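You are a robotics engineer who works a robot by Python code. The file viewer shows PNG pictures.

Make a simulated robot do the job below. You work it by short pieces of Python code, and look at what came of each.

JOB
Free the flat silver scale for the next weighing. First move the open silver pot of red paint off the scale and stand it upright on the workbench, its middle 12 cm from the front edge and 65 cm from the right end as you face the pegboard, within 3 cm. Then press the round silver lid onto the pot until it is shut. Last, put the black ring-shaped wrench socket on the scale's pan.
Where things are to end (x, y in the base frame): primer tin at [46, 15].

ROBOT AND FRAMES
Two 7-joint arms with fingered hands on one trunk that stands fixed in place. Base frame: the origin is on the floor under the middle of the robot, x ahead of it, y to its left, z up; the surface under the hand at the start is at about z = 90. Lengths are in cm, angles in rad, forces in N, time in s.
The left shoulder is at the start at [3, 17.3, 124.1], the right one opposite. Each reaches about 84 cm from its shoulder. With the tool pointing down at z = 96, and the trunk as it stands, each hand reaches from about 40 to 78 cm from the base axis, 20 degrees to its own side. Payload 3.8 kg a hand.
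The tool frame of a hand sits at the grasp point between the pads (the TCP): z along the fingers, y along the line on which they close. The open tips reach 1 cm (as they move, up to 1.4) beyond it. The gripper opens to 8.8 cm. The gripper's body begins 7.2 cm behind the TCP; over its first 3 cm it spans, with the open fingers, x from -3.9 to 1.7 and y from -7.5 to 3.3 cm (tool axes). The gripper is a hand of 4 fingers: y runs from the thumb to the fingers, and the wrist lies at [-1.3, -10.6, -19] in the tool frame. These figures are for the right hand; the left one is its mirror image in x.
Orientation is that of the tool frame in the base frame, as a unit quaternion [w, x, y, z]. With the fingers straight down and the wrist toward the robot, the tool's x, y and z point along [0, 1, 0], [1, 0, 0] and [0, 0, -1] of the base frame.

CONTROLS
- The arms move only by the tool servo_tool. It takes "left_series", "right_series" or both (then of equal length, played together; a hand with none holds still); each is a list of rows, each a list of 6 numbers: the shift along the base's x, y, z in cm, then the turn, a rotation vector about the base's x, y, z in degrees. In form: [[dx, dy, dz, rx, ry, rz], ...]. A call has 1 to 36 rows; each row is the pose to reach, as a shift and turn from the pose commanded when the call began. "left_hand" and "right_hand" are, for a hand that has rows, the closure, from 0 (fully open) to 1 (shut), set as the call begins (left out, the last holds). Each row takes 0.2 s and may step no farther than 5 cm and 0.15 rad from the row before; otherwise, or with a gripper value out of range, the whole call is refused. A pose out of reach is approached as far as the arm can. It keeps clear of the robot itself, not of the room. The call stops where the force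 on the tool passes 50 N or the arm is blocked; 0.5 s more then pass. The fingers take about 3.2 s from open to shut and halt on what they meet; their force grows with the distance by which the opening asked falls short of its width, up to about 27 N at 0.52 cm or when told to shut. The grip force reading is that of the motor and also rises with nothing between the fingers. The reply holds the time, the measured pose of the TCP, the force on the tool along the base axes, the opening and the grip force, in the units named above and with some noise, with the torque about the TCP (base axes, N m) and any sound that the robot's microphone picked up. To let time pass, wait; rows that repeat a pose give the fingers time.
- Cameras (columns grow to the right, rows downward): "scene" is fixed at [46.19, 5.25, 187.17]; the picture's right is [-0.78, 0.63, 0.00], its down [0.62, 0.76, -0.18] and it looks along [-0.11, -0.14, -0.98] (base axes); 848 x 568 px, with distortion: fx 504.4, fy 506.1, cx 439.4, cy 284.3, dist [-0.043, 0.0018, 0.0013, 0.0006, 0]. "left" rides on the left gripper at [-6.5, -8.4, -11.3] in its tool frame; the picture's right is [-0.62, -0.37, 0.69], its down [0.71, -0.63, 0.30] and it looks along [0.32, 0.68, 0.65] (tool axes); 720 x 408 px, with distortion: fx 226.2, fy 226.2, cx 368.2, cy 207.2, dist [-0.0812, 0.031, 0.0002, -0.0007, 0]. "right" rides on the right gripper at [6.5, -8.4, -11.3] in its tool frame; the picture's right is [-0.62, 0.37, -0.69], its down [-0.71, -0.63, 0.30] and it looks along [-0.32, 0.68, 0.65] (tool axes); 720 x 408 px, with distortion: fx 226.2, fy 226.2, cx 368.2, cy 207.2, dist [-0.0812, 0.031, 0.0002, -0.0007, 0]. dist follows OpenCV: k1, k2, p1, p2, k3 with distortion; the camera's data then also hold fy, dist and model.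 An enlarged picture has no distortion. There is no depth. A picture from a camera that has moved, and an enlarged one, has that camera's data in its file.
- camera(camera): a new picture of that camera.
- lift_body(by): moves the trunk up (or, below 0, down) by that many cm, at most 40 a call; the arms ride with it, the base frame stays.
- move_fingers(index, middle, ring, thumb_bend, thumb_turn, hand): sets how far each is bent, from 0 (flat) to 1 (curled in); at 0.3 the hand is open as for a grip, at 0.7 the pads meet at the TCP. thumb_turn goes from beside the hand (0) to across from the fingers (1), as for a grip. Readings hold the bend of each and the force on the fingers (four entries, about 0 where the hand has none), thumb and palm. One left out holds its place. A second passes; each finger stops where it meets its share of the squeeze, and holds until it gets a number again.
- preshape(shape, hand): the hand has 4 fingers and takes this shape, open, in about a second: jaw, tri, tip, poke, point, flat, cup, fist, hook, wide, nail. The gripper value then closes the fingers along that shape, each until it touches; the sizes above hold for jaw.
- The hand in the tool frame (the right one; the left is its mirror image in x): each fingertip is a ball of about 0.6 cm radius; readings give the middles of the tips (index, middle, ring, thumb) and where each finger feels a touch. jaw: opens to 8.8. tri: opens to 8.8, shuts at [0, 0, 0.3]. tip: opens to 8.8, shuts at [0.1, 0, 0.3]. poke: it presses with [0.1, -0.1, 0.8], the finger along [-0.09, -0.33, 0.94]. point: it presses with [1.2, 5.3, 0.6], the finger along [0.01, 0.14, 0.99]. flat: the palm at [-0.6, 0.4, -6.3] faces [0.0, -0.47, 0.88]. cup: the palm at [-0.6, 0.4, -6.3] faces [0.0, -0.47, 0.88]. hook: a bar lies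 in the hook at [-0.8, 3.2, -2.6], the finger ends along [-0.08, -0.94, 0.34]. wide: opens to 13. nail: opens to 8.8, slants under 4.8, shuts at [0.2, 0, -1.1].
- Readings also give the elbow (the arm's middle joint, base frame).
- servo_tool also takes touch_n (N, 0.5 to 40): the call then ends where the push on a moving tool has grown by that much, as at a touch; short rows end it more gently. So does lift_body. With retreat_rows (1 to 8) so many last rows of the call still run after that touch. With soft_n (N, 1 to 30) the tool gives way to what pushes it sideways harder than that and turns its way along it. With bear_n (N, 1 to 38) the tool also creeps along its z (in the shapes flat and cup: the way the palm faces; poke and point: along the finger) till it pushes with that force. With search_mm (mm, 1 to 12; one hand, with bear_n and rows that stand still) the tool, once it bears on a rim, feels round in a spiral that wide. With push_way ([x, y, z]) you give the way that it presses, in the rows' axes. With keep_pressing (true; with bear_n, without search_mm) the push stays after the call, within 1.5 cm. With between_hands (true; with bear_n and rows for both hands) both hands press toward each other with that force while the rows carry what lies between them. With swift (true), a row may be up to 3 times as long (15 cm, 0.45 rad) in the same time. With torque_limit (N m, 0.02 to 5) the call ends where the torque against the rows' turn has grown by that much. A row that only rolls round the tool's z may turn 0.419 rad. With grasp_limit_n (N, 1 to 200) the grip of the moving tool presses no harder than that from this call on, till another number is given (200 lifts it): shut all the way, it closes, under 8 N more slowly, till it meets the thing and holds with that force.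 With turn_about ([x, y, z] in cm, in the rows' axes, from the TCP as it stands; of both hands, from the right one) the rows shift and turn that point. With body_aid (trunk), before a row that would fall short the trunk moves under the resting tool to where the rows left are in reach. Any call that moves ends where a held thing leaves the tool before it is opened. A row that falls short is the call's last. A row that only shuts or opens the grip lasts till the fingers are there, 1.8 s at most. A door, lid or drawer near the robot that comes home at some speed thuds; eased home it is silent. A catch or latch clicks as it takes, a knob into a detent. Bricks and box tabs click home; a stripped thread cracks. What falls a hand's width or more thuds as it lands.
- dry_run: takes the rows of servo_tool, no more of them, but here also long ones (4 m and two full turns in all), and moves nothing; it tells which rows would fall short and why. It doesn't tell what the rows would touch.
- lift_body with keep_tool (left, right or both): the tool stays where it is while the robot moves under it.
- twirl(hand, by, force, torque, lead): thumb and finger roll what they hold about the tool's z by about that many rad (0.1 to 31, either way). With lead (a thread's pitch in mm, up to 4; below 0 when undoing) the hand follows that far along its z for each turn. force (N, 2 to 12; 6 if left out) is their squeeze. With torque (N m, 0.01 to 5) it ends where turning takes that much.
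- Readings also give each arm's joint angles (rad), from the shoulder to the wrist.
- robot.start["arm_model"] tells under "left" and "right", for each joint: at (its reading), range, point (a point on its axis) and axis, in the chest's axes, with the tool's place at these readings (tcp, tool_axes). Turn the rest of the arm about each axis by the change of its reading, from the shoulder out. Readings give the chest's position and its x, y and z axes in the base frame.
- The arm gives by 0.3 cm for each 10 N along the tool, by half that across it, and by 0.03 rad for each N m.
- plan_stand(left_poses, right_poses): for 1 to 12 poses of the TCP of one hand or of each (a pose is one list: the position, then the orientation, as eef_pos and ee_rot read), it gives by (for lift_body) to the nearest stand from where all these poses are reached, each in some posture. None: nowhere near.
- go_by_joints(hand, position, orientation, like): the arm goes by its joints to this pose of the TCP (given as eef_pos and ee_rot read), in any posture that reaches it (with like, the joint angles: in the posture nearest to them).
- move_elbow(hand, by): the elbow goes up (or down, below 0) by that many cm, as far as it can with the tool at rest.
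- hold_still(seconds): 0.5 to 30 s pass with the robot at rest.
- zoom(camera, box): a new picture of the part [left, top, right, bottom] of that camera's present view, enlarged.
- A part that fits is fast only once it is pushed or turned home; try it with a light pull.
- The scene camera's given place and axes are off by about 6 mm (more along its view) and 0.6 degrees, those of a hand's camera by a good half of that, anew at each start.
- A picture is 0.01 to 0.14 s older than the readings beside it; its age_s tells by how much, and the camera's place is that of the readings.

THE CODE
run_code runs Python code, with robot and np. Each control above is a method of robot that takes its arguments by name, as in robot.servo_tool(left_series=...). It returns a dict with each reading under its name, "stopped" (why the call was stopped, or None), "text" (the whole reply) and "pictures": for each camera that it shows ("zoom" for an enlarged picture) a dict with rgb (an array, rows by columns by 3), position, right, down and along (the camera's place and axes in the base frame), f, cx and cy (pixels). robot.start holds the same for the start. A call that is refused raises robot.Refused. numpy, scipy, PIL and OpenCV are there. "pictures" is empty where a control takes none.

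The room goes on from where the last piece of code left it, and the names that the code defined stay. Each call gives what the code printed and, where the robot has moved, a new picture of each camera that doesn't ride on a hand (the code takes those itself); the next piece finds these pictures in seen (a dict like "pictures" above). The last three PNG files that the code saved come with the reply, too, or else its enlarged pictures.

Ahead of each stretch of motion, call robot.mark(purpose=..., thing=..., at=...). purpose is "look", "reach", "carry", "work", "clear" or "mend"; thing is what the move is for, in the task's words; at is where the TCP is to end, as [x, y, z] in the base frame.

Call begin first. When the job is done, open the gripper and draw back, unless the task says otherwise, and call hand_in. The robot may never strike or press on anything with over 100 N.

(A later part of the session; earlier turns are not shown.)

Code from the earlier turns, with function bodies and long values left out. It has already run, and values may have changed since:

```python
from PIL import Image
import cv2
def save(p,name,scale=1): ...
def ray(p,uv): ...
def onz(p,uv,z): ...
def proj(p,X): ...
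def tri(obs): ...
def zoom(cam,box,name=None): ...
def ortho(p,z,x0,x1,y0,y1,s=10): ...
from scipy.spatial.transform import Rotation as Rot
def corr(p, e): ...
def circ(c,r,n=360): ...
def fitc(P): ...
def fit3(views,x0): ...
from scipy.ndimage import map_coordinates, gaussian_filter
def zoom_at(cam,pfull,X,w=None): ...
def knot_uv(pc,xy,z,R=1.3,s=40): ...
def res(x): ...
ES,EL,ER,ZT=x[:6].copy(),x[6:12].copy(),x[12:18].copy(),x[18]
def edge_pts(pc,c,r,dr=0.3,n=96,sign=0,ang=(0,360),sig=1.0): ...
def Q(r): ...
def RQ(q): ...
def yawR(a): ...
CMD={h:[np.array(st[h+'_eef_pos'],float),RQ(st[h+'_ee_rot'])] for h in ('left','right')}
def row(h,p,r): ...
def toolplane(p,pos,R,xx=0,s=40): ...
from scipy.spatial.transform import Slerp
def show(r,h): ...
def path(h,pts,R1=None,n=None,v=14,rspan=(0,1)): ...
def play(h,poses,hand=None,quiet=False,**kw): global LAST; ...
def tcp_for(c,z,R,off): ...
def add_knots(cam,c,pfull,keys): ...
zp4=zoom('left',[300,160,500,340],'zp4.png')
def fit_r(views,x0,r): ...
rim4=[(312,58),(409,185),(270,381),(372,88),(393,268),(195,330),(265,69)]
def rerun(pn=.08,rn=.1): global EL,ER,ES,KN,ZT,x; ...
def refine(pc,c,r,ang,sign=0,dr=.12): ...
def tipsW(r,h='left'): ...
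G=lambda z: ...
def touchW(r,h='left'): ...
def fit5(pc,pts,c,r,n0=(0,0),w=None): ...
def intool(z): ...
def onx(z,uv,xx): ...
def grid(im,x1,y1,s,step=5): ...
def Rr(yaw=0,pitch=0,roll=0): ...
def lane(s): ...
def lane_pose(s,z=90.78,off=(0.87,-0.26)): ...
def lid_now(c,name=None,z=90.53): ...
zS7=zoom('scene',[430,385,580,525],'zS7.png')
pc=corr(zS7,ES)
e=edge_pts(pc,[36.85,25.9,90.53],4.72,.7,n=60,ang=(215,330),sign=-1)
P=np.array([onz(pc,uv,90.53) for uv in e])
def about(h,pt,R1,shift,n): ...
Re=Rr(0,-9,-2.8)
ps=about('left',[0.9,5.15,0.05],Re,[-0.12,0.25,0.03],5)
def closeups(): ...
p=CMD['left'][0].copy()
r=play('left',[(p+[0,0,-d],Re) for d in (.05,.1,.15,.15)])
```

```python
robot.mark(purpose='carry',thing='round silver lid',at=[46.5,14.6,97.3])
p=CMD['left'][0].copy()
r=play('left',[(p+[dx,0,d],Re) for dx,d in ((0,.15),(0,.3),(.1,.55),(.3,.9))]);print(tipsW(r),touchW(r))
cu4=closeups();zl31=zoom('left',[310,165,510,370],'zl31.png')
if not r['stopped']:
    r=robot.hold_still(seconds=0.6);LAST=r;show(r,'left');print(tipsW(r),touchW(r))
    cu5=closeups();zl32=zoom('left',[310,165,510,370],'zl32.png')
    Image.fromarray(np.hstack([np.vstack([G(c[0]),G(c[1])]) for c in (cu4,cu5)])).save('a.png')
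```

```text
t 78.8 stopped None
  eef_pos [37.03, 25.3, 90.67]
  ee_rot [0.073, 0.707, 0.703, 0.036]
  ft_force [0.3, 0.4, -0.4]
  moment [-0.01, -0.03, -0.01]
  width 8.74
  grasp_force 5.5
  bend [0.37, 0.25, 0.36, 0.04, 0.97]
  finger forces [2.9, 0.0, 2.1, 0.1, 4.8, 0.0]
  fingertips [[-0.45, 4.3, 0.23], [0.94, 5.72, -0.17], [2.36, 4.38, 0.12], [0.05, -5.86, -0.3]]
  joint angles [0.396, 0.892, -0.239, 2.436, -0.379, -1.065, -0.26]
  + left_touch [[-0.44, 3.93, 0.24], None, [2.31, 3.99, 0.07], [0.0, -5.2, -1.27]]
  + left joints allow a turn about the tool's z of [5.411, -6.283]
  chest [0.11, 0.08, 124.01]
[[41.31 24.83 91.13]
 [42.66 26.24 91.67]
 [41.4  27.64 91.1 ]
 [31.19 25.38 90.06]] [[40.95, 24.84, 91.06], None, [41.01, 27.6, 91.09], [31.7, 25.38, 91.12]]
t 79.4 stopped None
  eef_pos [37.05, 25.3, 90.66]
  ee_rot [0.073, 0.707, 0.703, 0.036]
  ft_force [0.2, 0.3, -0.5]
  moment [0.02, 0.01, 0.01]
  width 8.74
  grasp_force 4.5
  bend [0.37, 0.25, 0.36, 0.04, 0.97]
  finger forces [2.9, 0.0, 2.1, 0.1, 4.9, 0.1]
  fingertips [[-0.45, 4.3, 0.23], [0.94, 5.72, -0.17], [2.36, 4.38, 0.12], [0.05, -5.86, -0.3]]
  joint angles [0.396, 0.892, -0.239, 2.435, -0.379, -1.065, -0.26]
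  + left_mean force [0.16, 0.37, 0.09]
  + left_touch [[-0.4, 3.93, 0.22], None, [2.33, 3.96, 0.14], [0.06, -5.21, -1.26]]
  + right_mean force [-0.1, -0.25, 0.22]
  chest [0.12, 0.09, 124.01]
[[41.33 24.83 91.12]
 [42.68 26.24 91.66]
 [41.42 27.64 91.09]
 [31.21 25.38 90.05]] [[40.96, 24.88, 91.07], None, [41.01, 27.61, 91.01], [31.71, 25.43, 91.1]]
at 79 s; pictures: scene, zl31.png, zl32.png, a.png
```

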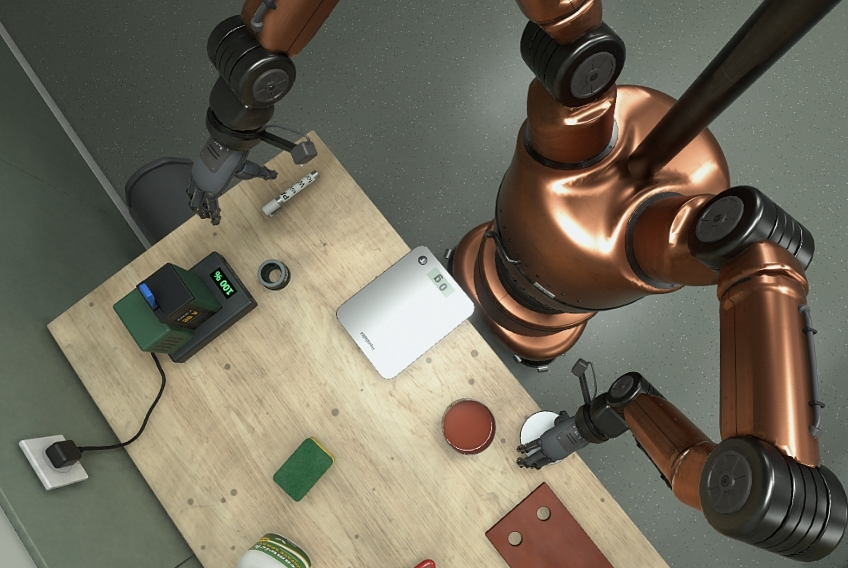

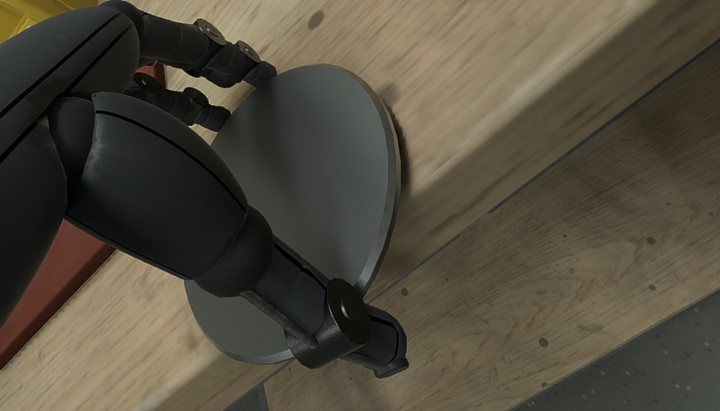

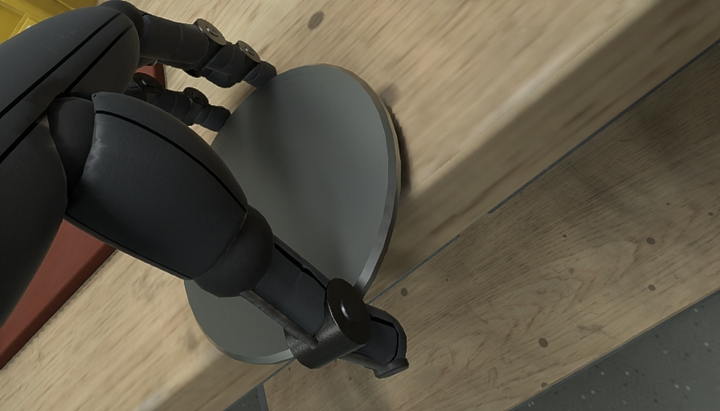

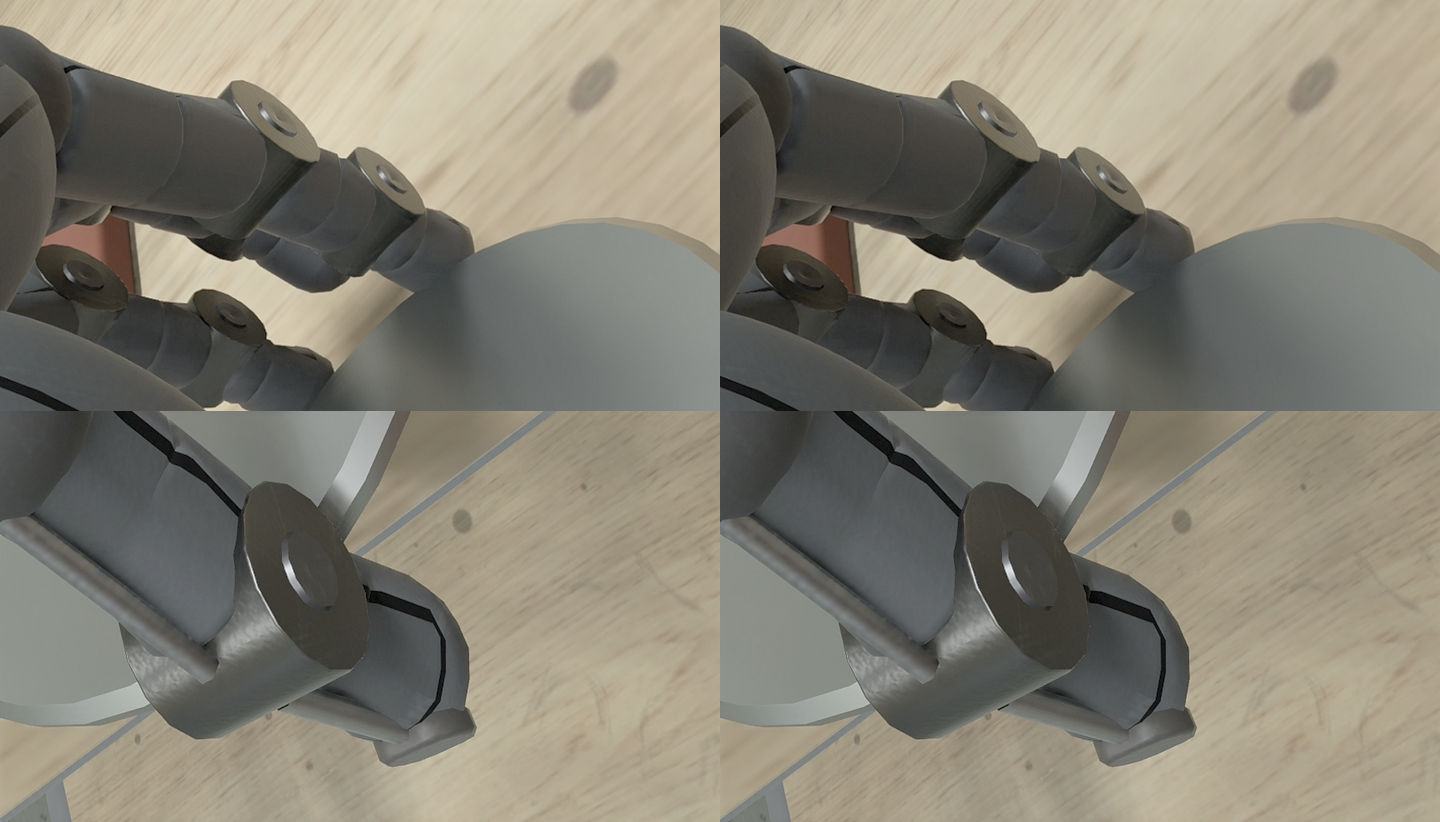

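```python
zS8=zoom('scene',[430,385,580,525]);pc=corr(zS8,ES)
e=edge_pts(pc,[36.5,26.1,91.1],4.72,.5,n=60,ang=(215,330),sign=-1);P=np.array([onz(pc,uv,91.1) for uv in e]);cl=fitc(P);print('lid S',cl)
p=CMD['left'][0].copy();print(p)
tl=np.r_[p[:2]+np.array([46.04,15.24])-cl[0][:2],99.4]
ps=path('left',[p+[0,0,2.5],p+[2.5,-.3,6],p+[4,-1.8,9.3],np.r_[(p[:2]+2*tl[:2])/3,100],tl],Re,n=20)
C=np.array([a for a,_ in ps]);print(np.c_[C,np.linalg.norm(C[:,:2]-tl[:2],axis=1)])
dr=robot.dry_run(left_series=[row('left',*a) for a in ps])['text'];print(dr)
if dr.startswith('every'):
    r=play('left',ps);print(tipsW(r),touchW(r))
zl33=zoom('left',[310,165,530,370],'zl33.png')
zS9=zoom('scene',[420,385,520,460],'zS9.png')
```

```text
lid S (array([36.34, 26.38,  4.72]), 0.004944029371773874)
[37.08 25.18 90.66]
[[37.08 25.18 90.81 14.77]
 [37.1  25.18 91.25 14.76]
 [37.17 25.17 91.94 14.71]
 [37.35 25.15 92.84 14.57]
 [37.73 25.1  93.88 14.3 ]
 [38.36 25.03 94.96 13.84]
 [39.13 24.85 96.11 13.25]
 [39.86 24.51 97.36 12.55]
 [40.5  23.94 98.65 11.73]
 [41.19 22.87 99.55 10.45]
 [41.89 21.5  99.92  8.93]
 [42.53 20.1  99.98  7.4 ]
 [43.23 18.79 99.94  5.93]
 [43.98 17.62 99.85  4.55]
 [44.71 16.59 99.75  3.29]
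 [45.38 15.72 99.65  2.19]
 [45.95 15.01 99.55  1.28]
 [46.39 14.48 99.47  0.59]
 [46.68 14.15 99.42  0.15]
 [46.78 14.04 99.4   0.  ]]
every row is in reach
left fingertips at the last pose, as now bent (base frame): [[51.1, 13.6, 99.8], [52.4, 15.1, 100.4], [51.2, 16.4, 99.9], [40.9, 14.2, 98.8]]
t 83.7 stopped None
  eef_pos [46.79, 14.1, 99.44]
  ee_rot [0.073, 0.707, 0.703, 0.036]
  ft_force [-0.8, 0.5, -0.4]
  moment [0.01, -0.02, -0.02]
  width 8.74
  grasp_force 5.0
  bend [0.37, 0.25, 0.36, 0.04, 0.97]
  finger forces [2.9, 0.0, 2.1, 0.0, 4.8, 0.1]
  fingertips [[-0.45, 4.3, 0.23], [0.94, 5.72, -0.17], [2.36, 4.38, 0.12], [0.05, -5.86, -0.3]]
  joint angles [-0.08, 0.731, -0.15, 2.321, 0.164, -0.728, -0.297]
  + left_touch [[-0.43, 3.88, 0.19], None, [2.32, 3.92, 0.15], [-0.03, -5.2, -1.32]]
  + left joints allow a turn about the tool's z of [0.873, -5.934]
  chest [0.12, 0.08, 124.01]
[[ 51.07  13.63  99.9 ]
 [ 52.42  15.04 100.44]
 [ 51.16  16.44  99.87]
 [ 40.95  14.18  98.83]] [[50.65, 13.65, 99.87], None, [50.71, 16.4, 99.77], [41.45, 14.15, 99.94]]
at 84 s; pictures: scene, zl33.png, zS9.png
```

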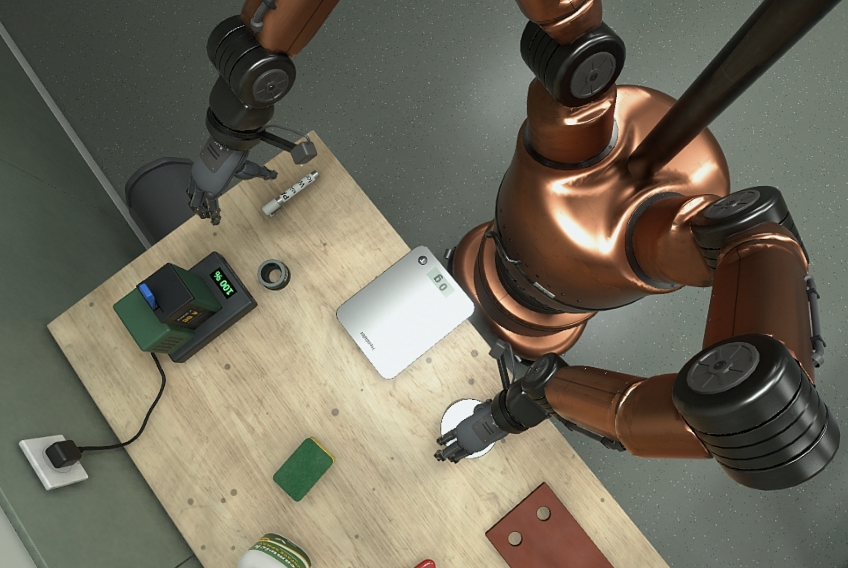

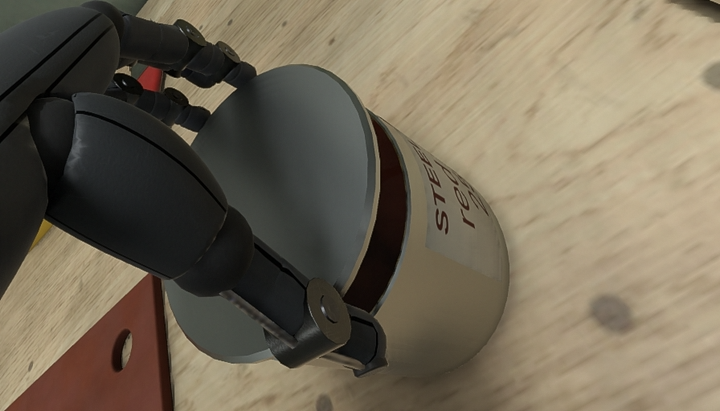

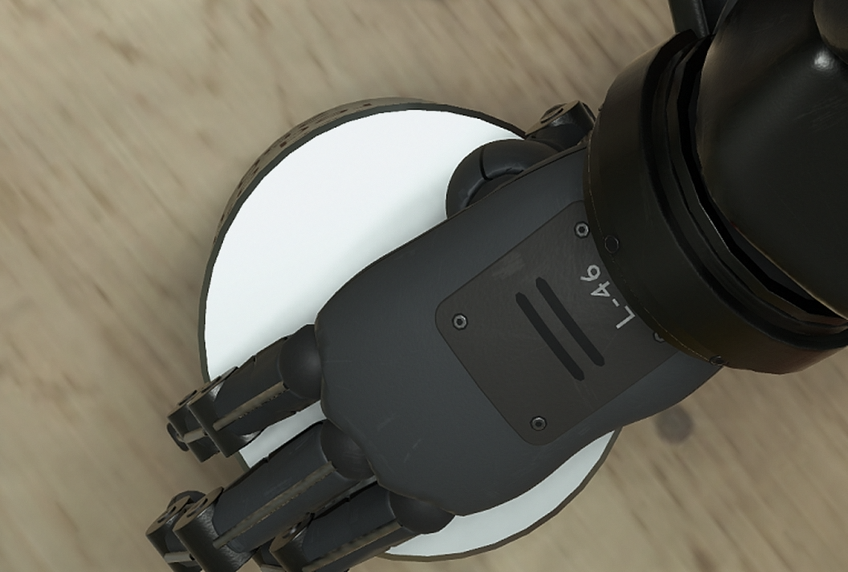

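```python
def with_img(p,g): q=dict(p);q['rgb']=np.repeat(g[...,None],3,2);return q
pc=corr(zS7,ES);a=zS7['rgb'].astype(float);red=np.clip((a[...,0]-a[...,1])/(a[...,0]+a[...,1]+1),0,.3)*800
e=edge_pts(with_img(pc,red),[46.04,15.24,97.5],4.45,.2,n=120,sign=-1,sig=.6);POTC=fitc([onz(pc,uv,97.5) for uv in e]);print('pot inner',POTC)
pS=corr(zS9,ES)
eS9=edge_pts(pS,[46.04,15.24,99.9],4.72,.3,n=50,ang=(200,320),sign=-1)+edge_pts(pS,[46.04,15.24,99.9],4.72,.3,n=30,ang=(50,105),sign=-1)
print('lid S',fitc([onz(pS,uv,99.9) for uv in eS9]))
pL=corr(zl33,EL)
lid33=[(303,66),(368,180),(355,110),(360,245),(343,285),(250,355),(200,347),(170,305),(215,107),(270,72)]
v=[(pS,u) for u in eS9]+[(pL,u) for u in lid33*4]
f5=fit5(None,v,[46.04,15.24,99.9],4.715);print(f5[0].round(3).tolist(),f5[1])
print('L only',fit5(pL,lid33,[46.04,15.24,99.9],4.715)[0].round(3).tolist())
rim33=[(412,195),(403,155),(385,124),(405,255),(388,295)]
print('rim L',[round(float(np.linalg.norm(onz(pL,u,97.5)[:2]-POTC[0][:2])),2) for u in rim33])
zz=zoom('left',[385,185,465,320],'zz.png')
```

```text
pot inner (array([46.06, 15.22,  4.45]), 0.004967627790122778)
lid S (array([46.14, 15.17,  4.7 ]), 0.00955409830556035)
[46.136, 15.185, 99.797, -0.028, -0.008] 0.013875493739140765
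L only [46.129, 15.261, 99.746, -0.04, -0.008]
rim L [4.7, 4.69, 4.69, 4.66, 4.62]
at 84 s; pictures: zz.png
```

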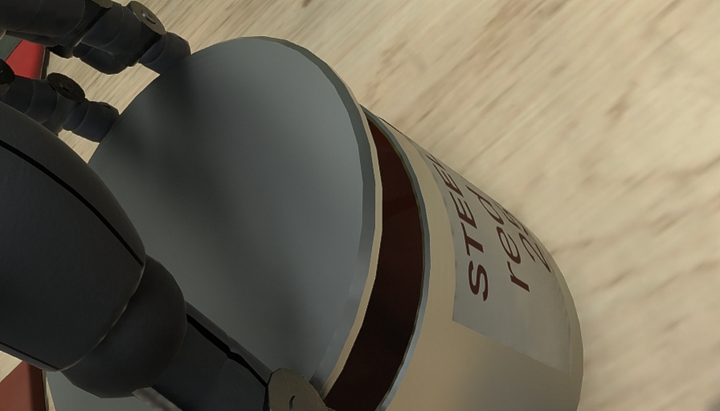

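```python
Re2=Rr(0,-8.1,-2.9)
p0,R0=CMD['left'];pt=R0.inv().apply(np.array([46.14,15.19,99.8])-np.array(LAST['left_eef_pos']))
W=p0+R0.apply(pt);sl=Slerp([0,1],Rot.concatenate([R0,Re2]))
ps=[]
for a,d in ((.4,.3),(.8,.7),(1,1.1),(1,1.4),(1,1.6),(1,1.75),(1,1.9),(1,2.05),(1,2.2),(1,2.35),(1,2.5)):
    ps.append((W+np.array([-.08*a,.03*a,-d])-sl(a).apply(pt),sl(a)))
r=play('left',ps,touch_n=3);print(tipsW(r),touchW(r))
zl34=zoom('left',[310,165,530,370],'zl34.png')
zS10=zoom('scene',[420,385,520,460],'zS10.png')
```

```text
t 86.0 stopped stopped in row 9 (left hand): the force on the tool changed by as much as was asked; the commanded pose now lies on the row's line, as far along as the tool got
  eef_pos [46.87, 14.2, 97.8]
  ee_rot [0.069, 0.708, 0.702, 0.032]
  ft_force [-0.4, 0.2, 0.6]
  moment [0.0, -0.02, -0.02]
  width 8.75
  grasp_force 5.2
  bend [0.37, 0.25, 0.36, 0.03, 0.97]
  finger forces [2.7, 0.1, 2.7, 0.0, 5.1, 0.1]
  fingertips [[-0.45, 4.3, 0.23], [0.94, 5.72, -0.17], [2.4, 4.24, 0.07], [-0.09, -5.92, -0.3]]
  joint angles [-0.061, 0.782, -0.147, 2.3, 0.147, -0.745, -0.284]
  + left_touch [[-0.36, 3.88, 0.19], None, [2.27, 3.94, 0.02], [0.01, -5.26, -1.38]]
  + left joints allow a turn about the tool's z of [0.873, -5.934]
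  + stopped in row 9 (left hand) the force on the tool changed by as much as was asked; the commanded pose now lies on the row's line, as far along as the tool got
  chest [0.11, 0.08, 124.01]
[[51.15 13.72 98.21]
 [52.52 15.12 98.74]
 [51.11 16.57 98.21]
 [40.97 14.15 97.26]] [[50.73, 13.81, 98.18], None, [50.8, 16.45, 98.23], [41.47, 14.31, 98.41]]
at 86 s; pictures: scene, zl34.png, zS10.png
```

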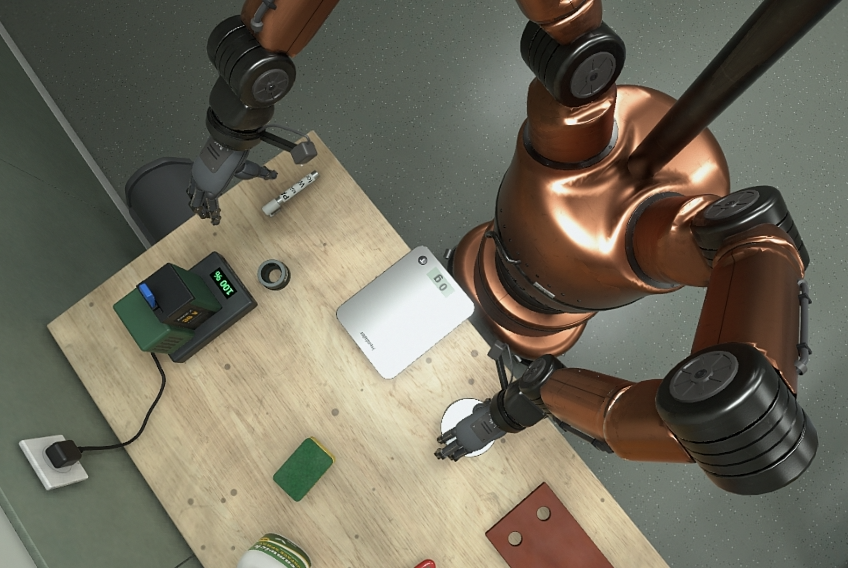

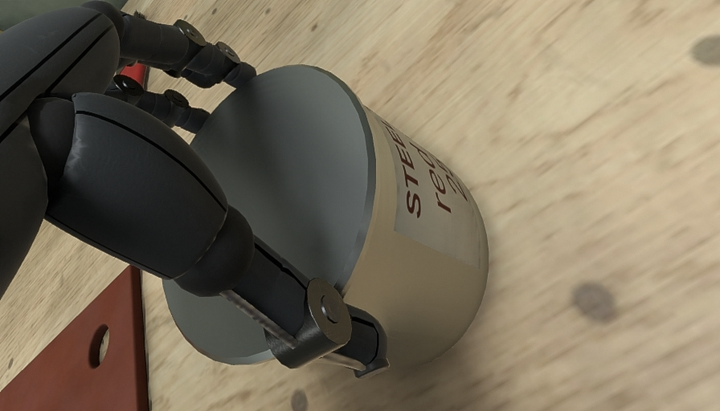

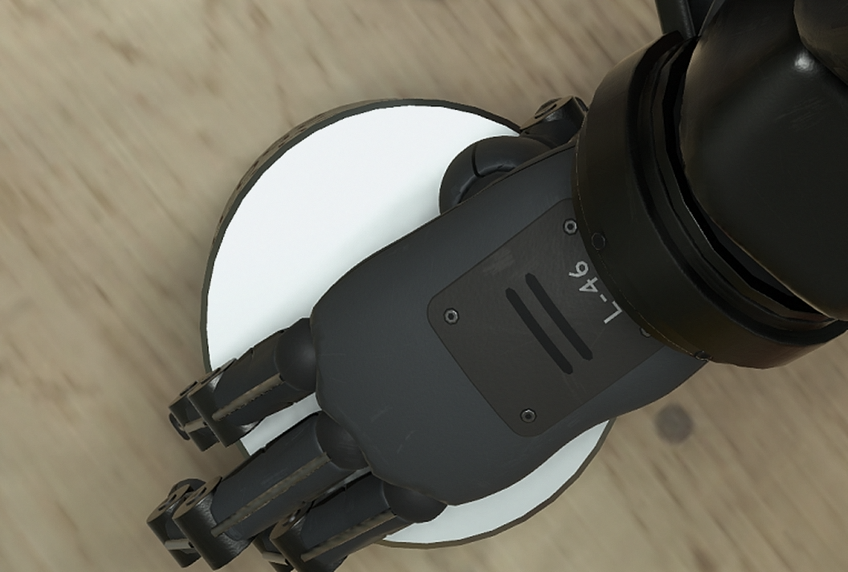

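```python
def lid_pose(zS,zL,ptsL,z0=98.1,angs=((200,320),(50,105))):
    pS=corr(zS,ES);e=[]
    for a in angs: e+=edge_pts(pS,[46.06,15.22,z0],4.72,.25,n=int((a[1]-a[0])/2.4),ang=a,sign=-1)
    print('lid S',fitc([onz(pS,uv,z0) for uv in e]))
    if zL is None: return
    pL=corr(zL,EL)
    f5=fit5(None,[(pS,u) for u in e]+[(pL,u) for u in ptsL*4],[46.04,15.24,z0],4.715);print(f5[0].round(3).tolist(),f5[1])
    print('L only',fit5(pL,ptsL,[46.04,15.24,z0],4.715)[0].round(3).tolist())
lid34=[(300,66),(367,180),(353,110),(359,245),(342,285),(250,355),(200,348),(167,305),(213,107),(268,72)]
lid_pose(zS10,zl34,lid34,98.2)
R1=robot.camera(camera='right')['pictures']['right'];print(proj(R1,[46,15,98]))
zz=zoom('left',[385,185,465,320]);Image.fromarray(G(zz)).save('zz.png')
zy=zoom('left',[385,190,445,230]);Image.fromarray(G(zy)).save('zy.png')
```

```text
lid S (array([46.07, 15.19,  4.71]), 0.010298760885055692)
[46.073, 15.186, 98.332, -0.028, 0.005] 0.013341145437149482
L only [46.166, 15.249, 98.25, -0.032, -0.02]
[[-8835.72 -3782.5 ]]
at 86 s; pictures: zz.png, zy.png
```

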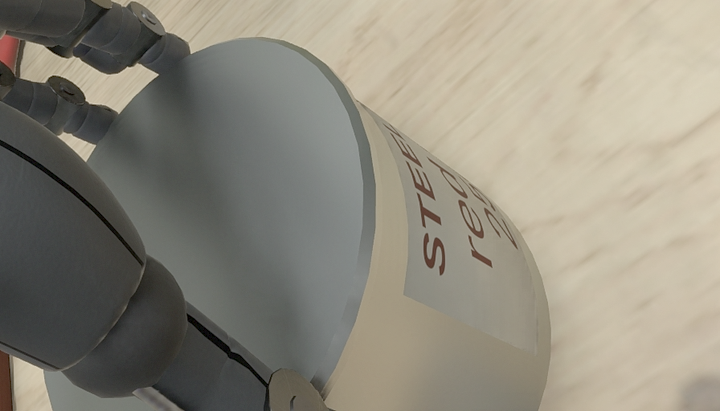

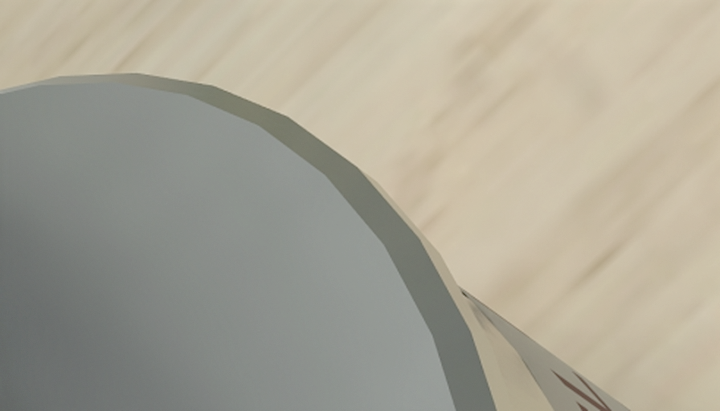

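```python
p=CMD['left'][0].copy()
r=play('left',[(p+[0,0,-d],Re2) for d in (.15,.3,.4)]);print(tipsW(r),touchW(r))
zl35=zoom('left',[310,165,530,370],'zl35.png');zS11=zoom('scene',[420,385,520,460]);lid_pose(zS11,None,None,98.1)
p=CMD['left'][0].copy()
robot.mark(purpose='clear',thing='round silver lid',at=[float(p[0]),float(p[1]),100.5])
r=play('left',[(p+[0,0,d],Re2) for d in (.05,.1,.1)],hand=0.08,grasp_limit_n=200);print(tipsW(r),touchW(r))
zl36=zoom('left',[310,165,530,370],'zl36.png');zS12=zoom('scene',[420,385,520,460],'zS12.png');lid_pose(zS12,None,None,98.1)
```

```text
t 86.7 stopped None
  eef_pos [46.8, 14.17, 97.45]
  ee_rot [0.07, 0.707, 0.703, 0.034]
  ft_force [-0.3, 0.0, 5.8]
  moment [0.0, 0.0, 0.02]
  width 8.79
  grasp_force 6.2
  bend [0.37, 0.25, 0.36, 0.03, 0.97]
  finger forces [2.9, 0.0, 2.4, 0.0, 5.7, 0.0]
  fingertips [[-0.45, 4.3, 0.23], [0.94, 5.72, -0.17], [2.4, 4.24, 0.07], [-0.15, -5.98, -0.33]]
  joint angles [-0.056, 0.791, -0.147, 2.297, 0.141, -0.756, -0.283]
  + left_touch [[-0.4, 3.9, -0.17], None, [2.29, 3.84, 0.06], [0.01, -5.14, -1.46]]
  + left joints allow a turn about the tool's z of [0.873, -5.934]
  chest [0.06, 0.07, 124.02]
[[51.08 13.7  97.88]
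 [52.44 15.11 98.41]
 [51.03 16.56 97.88]
 [40.84 14.05 96.91]] [[50.63, 13.77, 98.21], None, [50.63, 16.45, 97.84], [41.5, 14.26, 98.14]]
lid S (array([46.07, 15.2 ,  4.71]), 0.004775576966202465)
t 88.7 stopped None
  eef_pos [46.72, 14.12, 97.2]
  ee_rot [0.069, 0.707, 0.703, 0.033]
  ft_force [-1.7, 0.4, -0.2]
  moment [-0.03, -0.02, 0.01]
  width 12.24
  grasp_force 0.0
  bend [0.19, 0.2, 0.17, 0.0, 1.0]
  finger forces [0.0, 0.0, 0.0, 0.0, 0.3, 0.1]
  fingertips [[-0.54, 6.48, -0.85], [0.93, 6.53, -0.62], [2.28, 6.57, -1.01], [0.02, -6.76, -0.97]]
  joint angles [-0.056, 0.796, -0.145, 2.295, 0.143, -0.754, -0.281]
  + left_touch [None, None, None, [0.17, -5.18, -1.59]]
  + left joints allow a turn about the tool's z of [0.873, -5.934]
  chest [0.12, 0.08, 124.01]
[[53.01 13.61 99.  ]
 [53.1  15.07 98.71]
 [53.1  16.44 99.03]
 [39.89 14.2  97.18]] [None, None, None, [41.37, 14.38, 98.02]]
lid S (array([46.13, 15.24,  4.72]), 0.0053730439010291516)
at 89 s; pictures: scene, zl35.png, zl36.png, zS12.png
```

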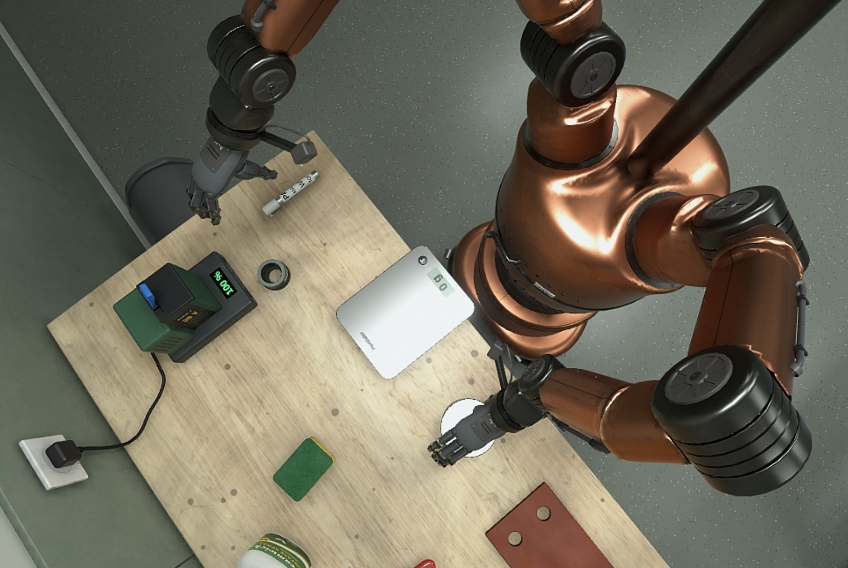

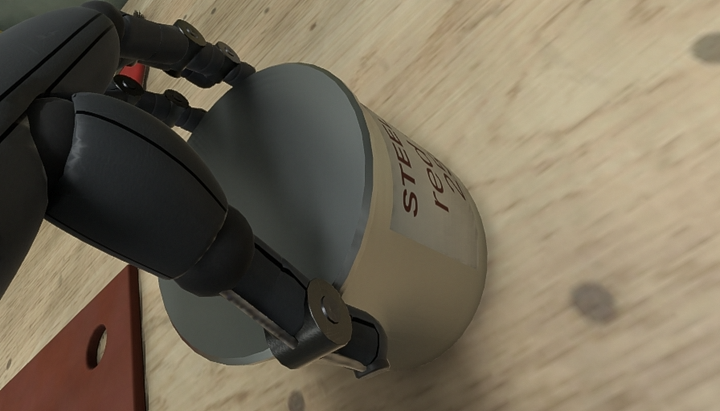

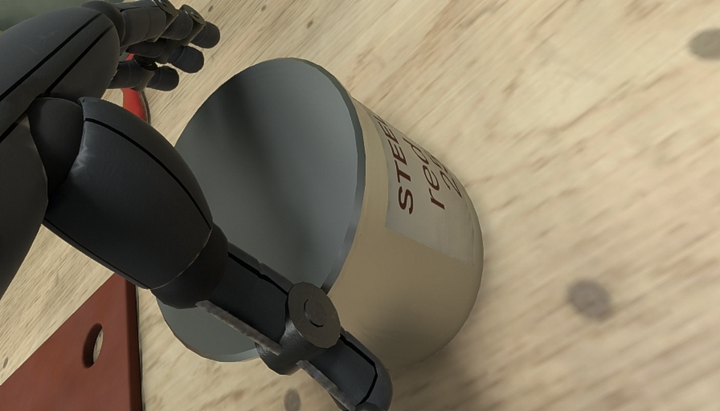

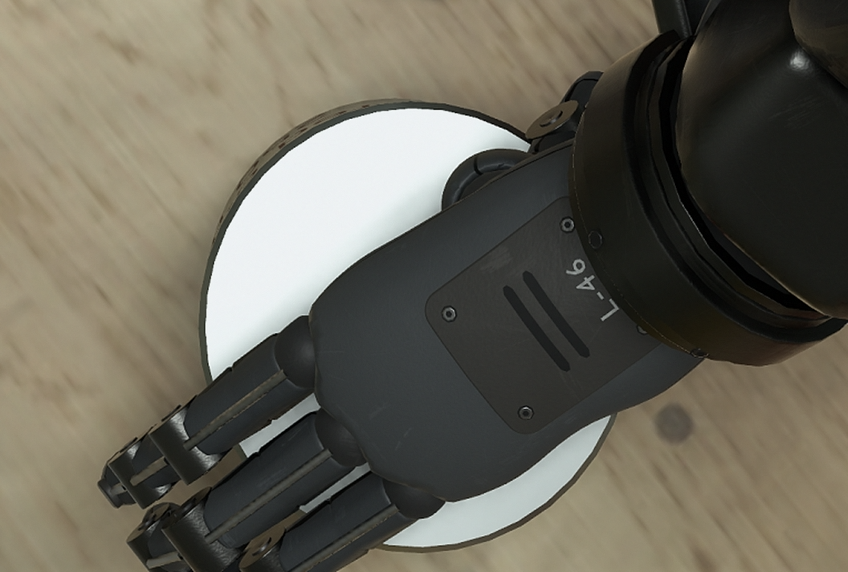

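```python
lid36=[(290,59),(358,165),(345,102),(350,235),(333,280),(240,353),(190,343),(160,305),(205,100),(255,66),(175,146)]
lid_pose(zS12,zl36,lid36,98.1)
CMD['left']=[np.array([46.72,14.12,97.22]),Re2]
Rpz=Rr(0,0,2)
robot.mark(purpose='work',thing='round silver lid',at=[46.06,14.8,98.7])
p=CMD['left'][0].copy()
r=play('left',path('left',[p+[-.5,0,1],[46.15,14.3,100.0]],Rr(0,-3,-1),n=3),quiet=True)
r=play('left',path('left',[[46.06,14.8,100.2],[46.06,14.8,99.8]],Rpz,n=12),hand=0.95);print(tipsW(r),touchW(r))
zS13=zoom('scene',[420,385,520,460],'zS13.png');lid_pose(zS13,None,None,98.1,angs=((215,330),))
zl37=zoom('left',[310,165,530,370],'zl37.png')
```

```text
lid S (array([46.13, 15.24,  4.72]), 0.0053730439010291516)
[46.128, 15.234, 98.228, -0.026, -0.004] 0.009473024367514071
L only [46.146, 15.309, 98.179, -0.035, -0.001]
t 92.5 stopped None
  eef_pos [46.06, 14.83, 99.81]
  ee_rot [-0.01, 0.707, 0.707, 0.011]
  ft_force [0.0, 0.4, -0.6]
  moment [-0.03, 0.06, 0.01]
  width 0.72
  grasp_force 0.1
  bend [0.67, 0.67, 0.67, 0.67, 1.0]
  finger forces [0.0, 0.1, 0.1, 0.1, 0.0, 0.1]
  fingertips [[-0.47, 0.92, 0.32], [0.81, 0.93, 0.22], [2.3, 0.91, 0.0], [0.03, -0.98, 0.23]]
  joint angles [-0.253, 0.696, -0.29, 2.262, 0.391, -0.473, -0.445]
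  + left joints allow a turn about the tool's z of [4.014, -5.934]
  chest [0.12, 0.09, 124.01]
[[46.98 14.37 99.48]
 [46.99 15.65 99.62]
 [46.97 17.13 99.88]
 [45.08 14.87 99.58]] []
lid S (array([46.14, 15.23,  4.71]), 0.004606945212256308)
at 92 s; pictures: scene, zS13.png, zl37.png
```

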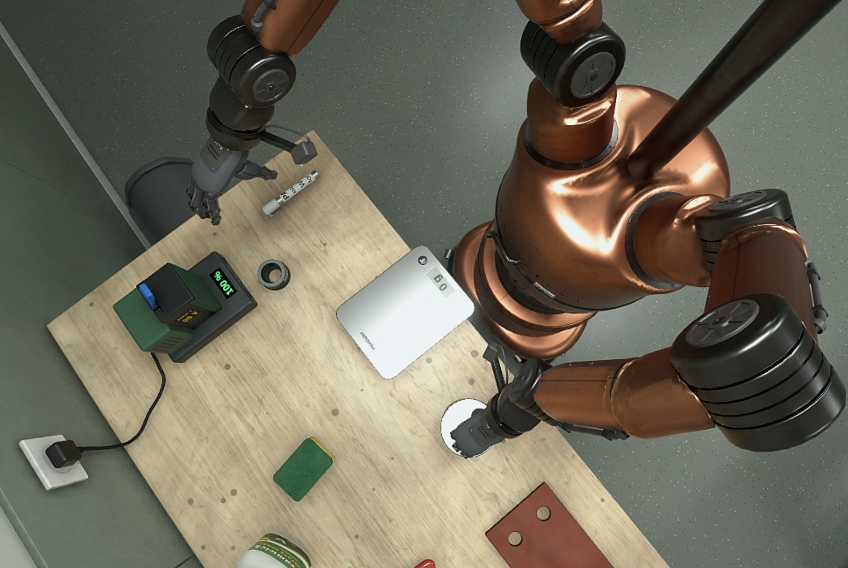

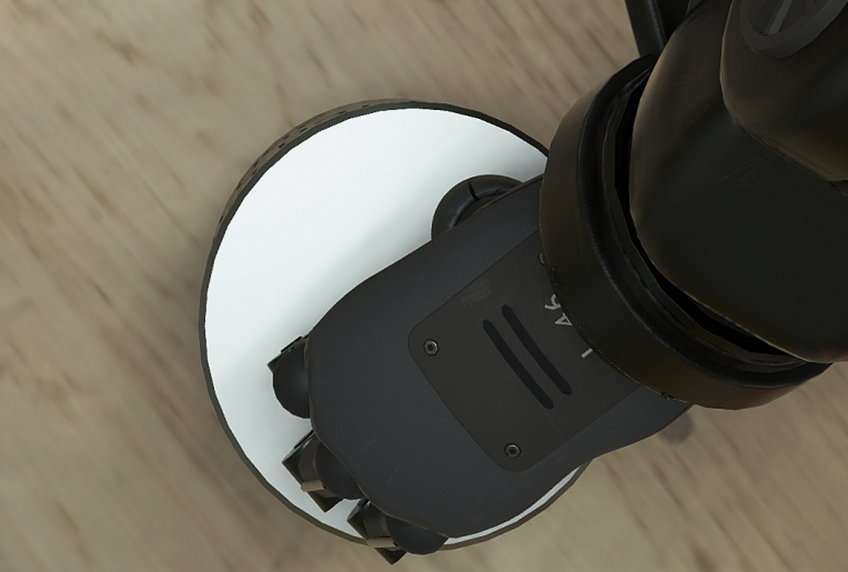

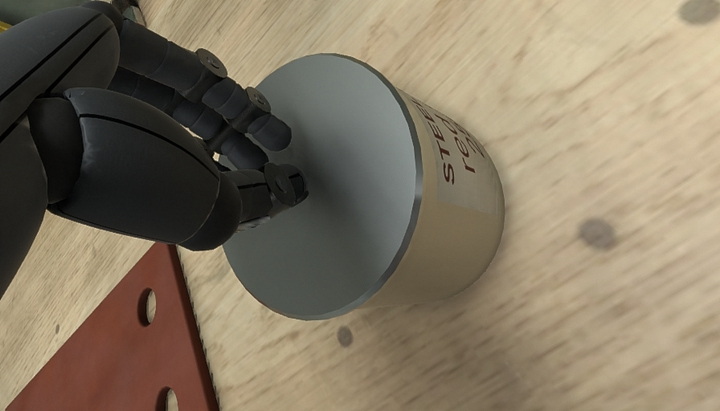

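```python
p=CMD['left'][0].copy()
r=play('left',[(np.r_[p[:2],z],Rpz) for z in (99.5,99.2,98.95,98.7,98.45,98.2,98.0,97.85)]);print(tipsW(r),touchW(r))
print([l for l in r['text'].split('\n') if not l.startswith(('left_','right_','chest','trunk'))])
zS14=zoom('scene',[420,385,520,460]);lid_pose(zS14,None,None,98.1,angs=((215,330),))
zl38=zoom('left',[310,165,530,370],'zl38.png')
```

```text
t 94.5 stopped None
  eef_pos [45.98, 14.82, 98.81]
  ee_rot [-0.009, 0.706, 0.708, 0.009]
  ft_force [-6.7, -0.6, 21.7]
  moment [-0.09, 0.19, -0.01]
  width 0.73
  grasp_force 0.1
  bend [0.72, 0.71, 0.67, 0.66, 1.0]
  finger forces [8.0, 0.2, 0.0, 0.1, 22.4, 0.1]
  fingertips [[-0.43, 0.36, 0.11], [0.87, 0.52, 0.17], [2.3, 0.91, 0.0], [-0.02, -0.38, -0.04]]
  joint angles [-0.225, 0.731, -0.271, 2.25, 0.367, -0.494, -0.424]
  + left_touch [[-0.48, 0.2, 0.46], None, None, [-0.24, -0.43, 0.67]]
  + left joints allow a turn about the tool's z of [4.014, -5.934]
  + heard snap
  chest [-0.24, -0.06, 124.03]
[[46.34 14.39 98.69]
 [46.5  15.7  98.66]
 [46.88 17.12 98.87]
 [45.6  14.8  98.85]] [[46.18, 14.35, 98.34], None, None, [45.55, 14.6, 98.13]]
['time_s: 94.5', "left joints allow a turn about the tool's z of: [4.014, -5.934]", 'heard: snap']
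lid S (array([46.12, 15.2 ,  4.71]), 0.0051349978628850625)
at 94 s; pictures: scene, zl38.png
```

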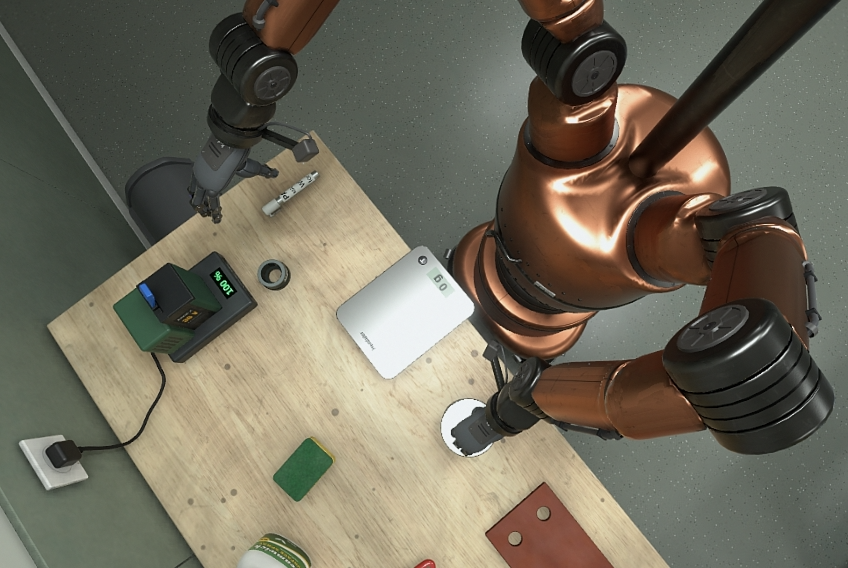

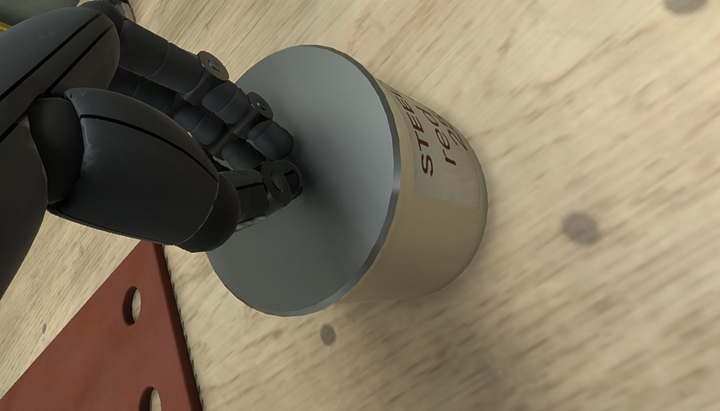

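```python
def auto5(zL,pts,z0=98.1,ang=(60,345)):
    pL=corr(zL,EL);x5,_=fit5(pL,pts,[46.1,15.24,z0],4.715)
    g=gaussian_filter(zL['rgb'].astype(float),(.8,.8,0))
    for it in range(2):
        e=[];rs=np.linspace(-.09,.09,61)+4.715
        for t in np.radians(np.linspace(*ang,140)):
            P=x5[:3]+np.outer(rs,[np.cos(t),np.sin(t),-x5[3]*np.cos(t)-x5[4]*np.sin(t)]);uv=proj(pL,P)
            v=np.stack([map_coordinates(g[...,k],[uv[:,1]-.5,uv[:,0]-.5],order=3,prefilter=False) for k in range(3)],1)
            d=np.linalg.norm(np.gradient(v,axis=0),axis=1);i=np.argmax(d)
            if 2<i<58 and np.linalg.norm(v[0]-v[-1])>10: e.append(uv[i])
        x5,sd_=fit5(pL,e,x5[:3],4.715,x5[3:])
    return x5,sd_,len(e),e
def oncyl(zL,uv,c,r=4.6):
    o,d=ray(corr(zL,EL),uv);o2=o[:2]-c[:2];a=d[:2]@d[:2];b=2*o2@d[:2];cc=o2@o2-r*r
    return o+d*(-b-np.sqrt(b*b-4*a*cc))/(2*a)
l37=[(328,55),(415,175),(392,98),(398,250),(360,298),(312,315),(255,298),(224,250),(262,82),(295,60)]
l38=[(305,46),(393,170),(370,90),(376,245),(338,293),(290,311),(235,293),(207,255),(243,72),(273,52)]
A5=auto5(zl37,l37);B5=auto5(zl38,l38)
print(A5[0].round(3).tolist(),A5[1:3]);print(B5[0].round(3).tolist(),B5[1:3])
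def unwrap(zL,c,r=4.6):
    t=np.radians(np.linspace(160,290,650));zs_=np.arange(98.5,90,-.02);T,Z=np.meshgrid(t,zs_)
    P=np.stack([c[0]+r*np.cos(T.ravel()),c[1]+r*np.sin(T.ravel()),Z.ravel()],1);uv=proj(corr(zL,EL),P).astype(np.float32)-.5
    return cv2.remap(G(zL),uv[:,0].reshape(T.shape),uv[:,1].reshape(T.shape),cv2.INTER_CUBIC)
Image.fromarray(np.hstack([unwrap(zl37,A5[0]),unwrap(zl38,B5[0])])).save('u.png')
```

```text
[45.991, 15.11, 98.414, 0.029, 0.024] (0.012818880603234106, 117)
[46.181, 15.153, 98.041, 0.007, 0.003] (0.013832974935907405, 102)
at 94 s; pictures: u.png
```

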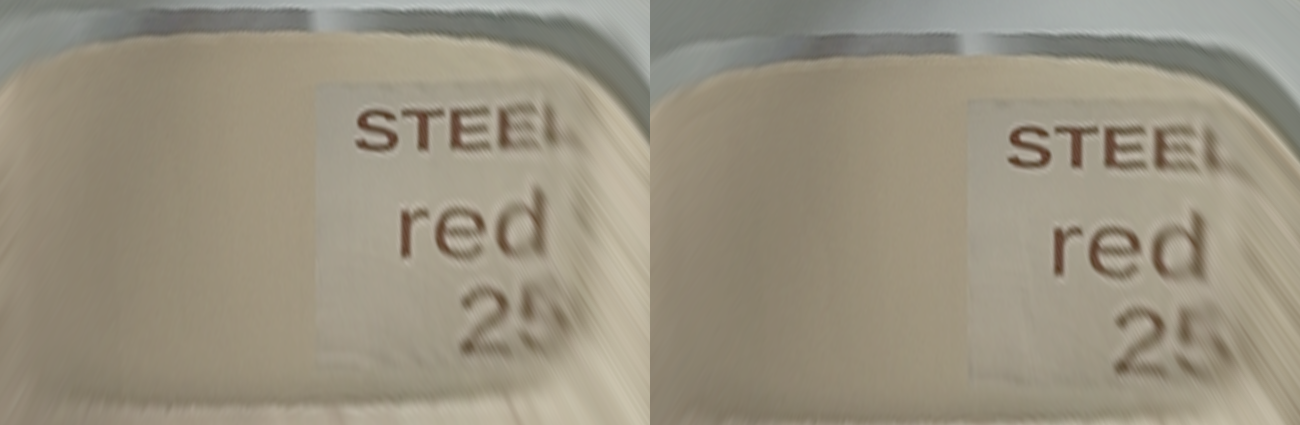

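```python
za=zoom('left',[395,185,475,315]);
def unwrap2(zL,c,r=4.6):
    t=np.radians(np.linspace(190,270,450));zs_=np.arange(98.6,94.6,-.01);T,Z=np.meshgrid(t,zs_)
    P=np.stack([c[0]+r*np.cos(T.ravel()),c[1]+r*np.sin(T.ravel()),Z.ravel()],1);uv=proj(corr(zL,EL),P).astype(np.float32)-.5
    return cv2.remap(G(zL),uv[:,0].reshape(T.shape),uv[:,1].reshape(T.shape),cv2.INTER_CUBIC)
c4=fit_r([(corr(zp4,EL),rim4)],[46,15,98],4.6)[0];print(c4)
Image.fromarray(np.hstack([unwrap2(zp4,c4),unwrap2(za,B5[0])])).save('u.png')
o=corr(za,EL)['position'];print('tan elev',(o[2]-B5[0][2])/(np.linalg.norm(o[:2]-B5[0][:2])-4.7))
Image.fromarray(G(za)).save('za.png')
pS=corr(zS14,ES);e=edge_pts(pS,[46.06,15.22,98],4.72,.25,n=70,ang=(205,370),sign=-1)
print(fit5(None,[(pS,u) for u in e]+[(corr(zl38,EL),u) for u in B5[3]],[46.1,15.2,98],4.715)[0].round(3).tolist())
```

```text
[46.03 15.28 97.62]
tan elev 1.8049796043269557
[46.139, 15.185, 98.047, 0.001, 0.013]
at 94 s; pictures: u.png, za.png
```

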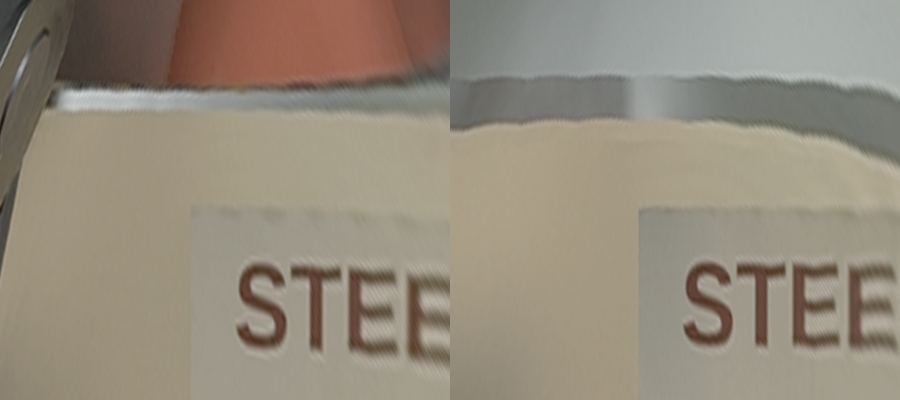

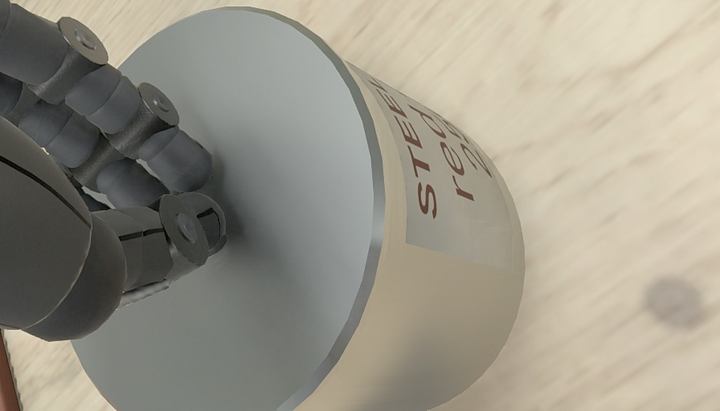

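```python
p=CMD['left'][0].copy()
r=play('left',[(p+[-dx,0,-d],Rpz) for dx,d in ((.08,.22),(.16,.42),(.2,.55))]);print(tipsW(r),touchW(r))
zS15=zoom('scene',[420,385,520,460]);lid_pose(zS15,None,None,98.1,angs=((215,330),))
zl39=zoom('left',[310,165,530,370],'zl39.png');zb=zoom('left',[395,185,475,315])
C5=auto5(zl39,l38);print(C5[0].round(3).tolist(),C5[1:3])
Image.fromarray(np.hstack([unwrap2(za,B5[0]),unwrap2(zb,C5[0])])).save('u.png')
```

```text
t 95.6 stopped None
  eef_pos [46.01, 14.67, 98.98]
  ee_rot [-0.005, 0.706, 0.708, 0.015]
  ft_force [-2.5, 1.3, 35.3]
  moment [-0.07, 0.09, -0.04]
  width 0.57
  grasp_force 0.0
  bend [0.7, 0.68, 0.67, 0.73, 1.0]
  finger forces [6.3, 3.4, 0.1, 0.1, 26.0, 0.1]
  fingertips [[-0.5, 0.66, 0.3], [0.9, 0.81, 0.37], [2.3, 0.91, 0.0], [0.0, -0.45, 0.06]]
  joint angles [-0.222, 0.731, -0.265, 2.253, 0.358, -0.515, -0.421]
  + left_touch [[-0.7, 0.76, 0.9], [0.66, 0.66, 1.0], None, [-0.21, -0.7, 0.92]]
  + left joints allow a turn about the tool's z of [4.014, -5.934]
  chest [-0.24, -0.08, 124.05]
[[46.68 14.18 98.68]
 [46.82 15.58 98.65]
 [46.91 16.97 99.06]
 [45.56 14.67 98.91]] [[46.78, 14.0, 98.07], [46.68, 15.36, 98.01], None, [45.32, 14.48, 98.04]]
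lid S (array([46.18, 15.1 ,  4.58]), 0.14742927426319058)
[46.418, 15.062, 98.303, -0.026, 0.013] (0.013547204326810558, 112)
at 96 s; pictures: scene, zl39.png, u.png
```

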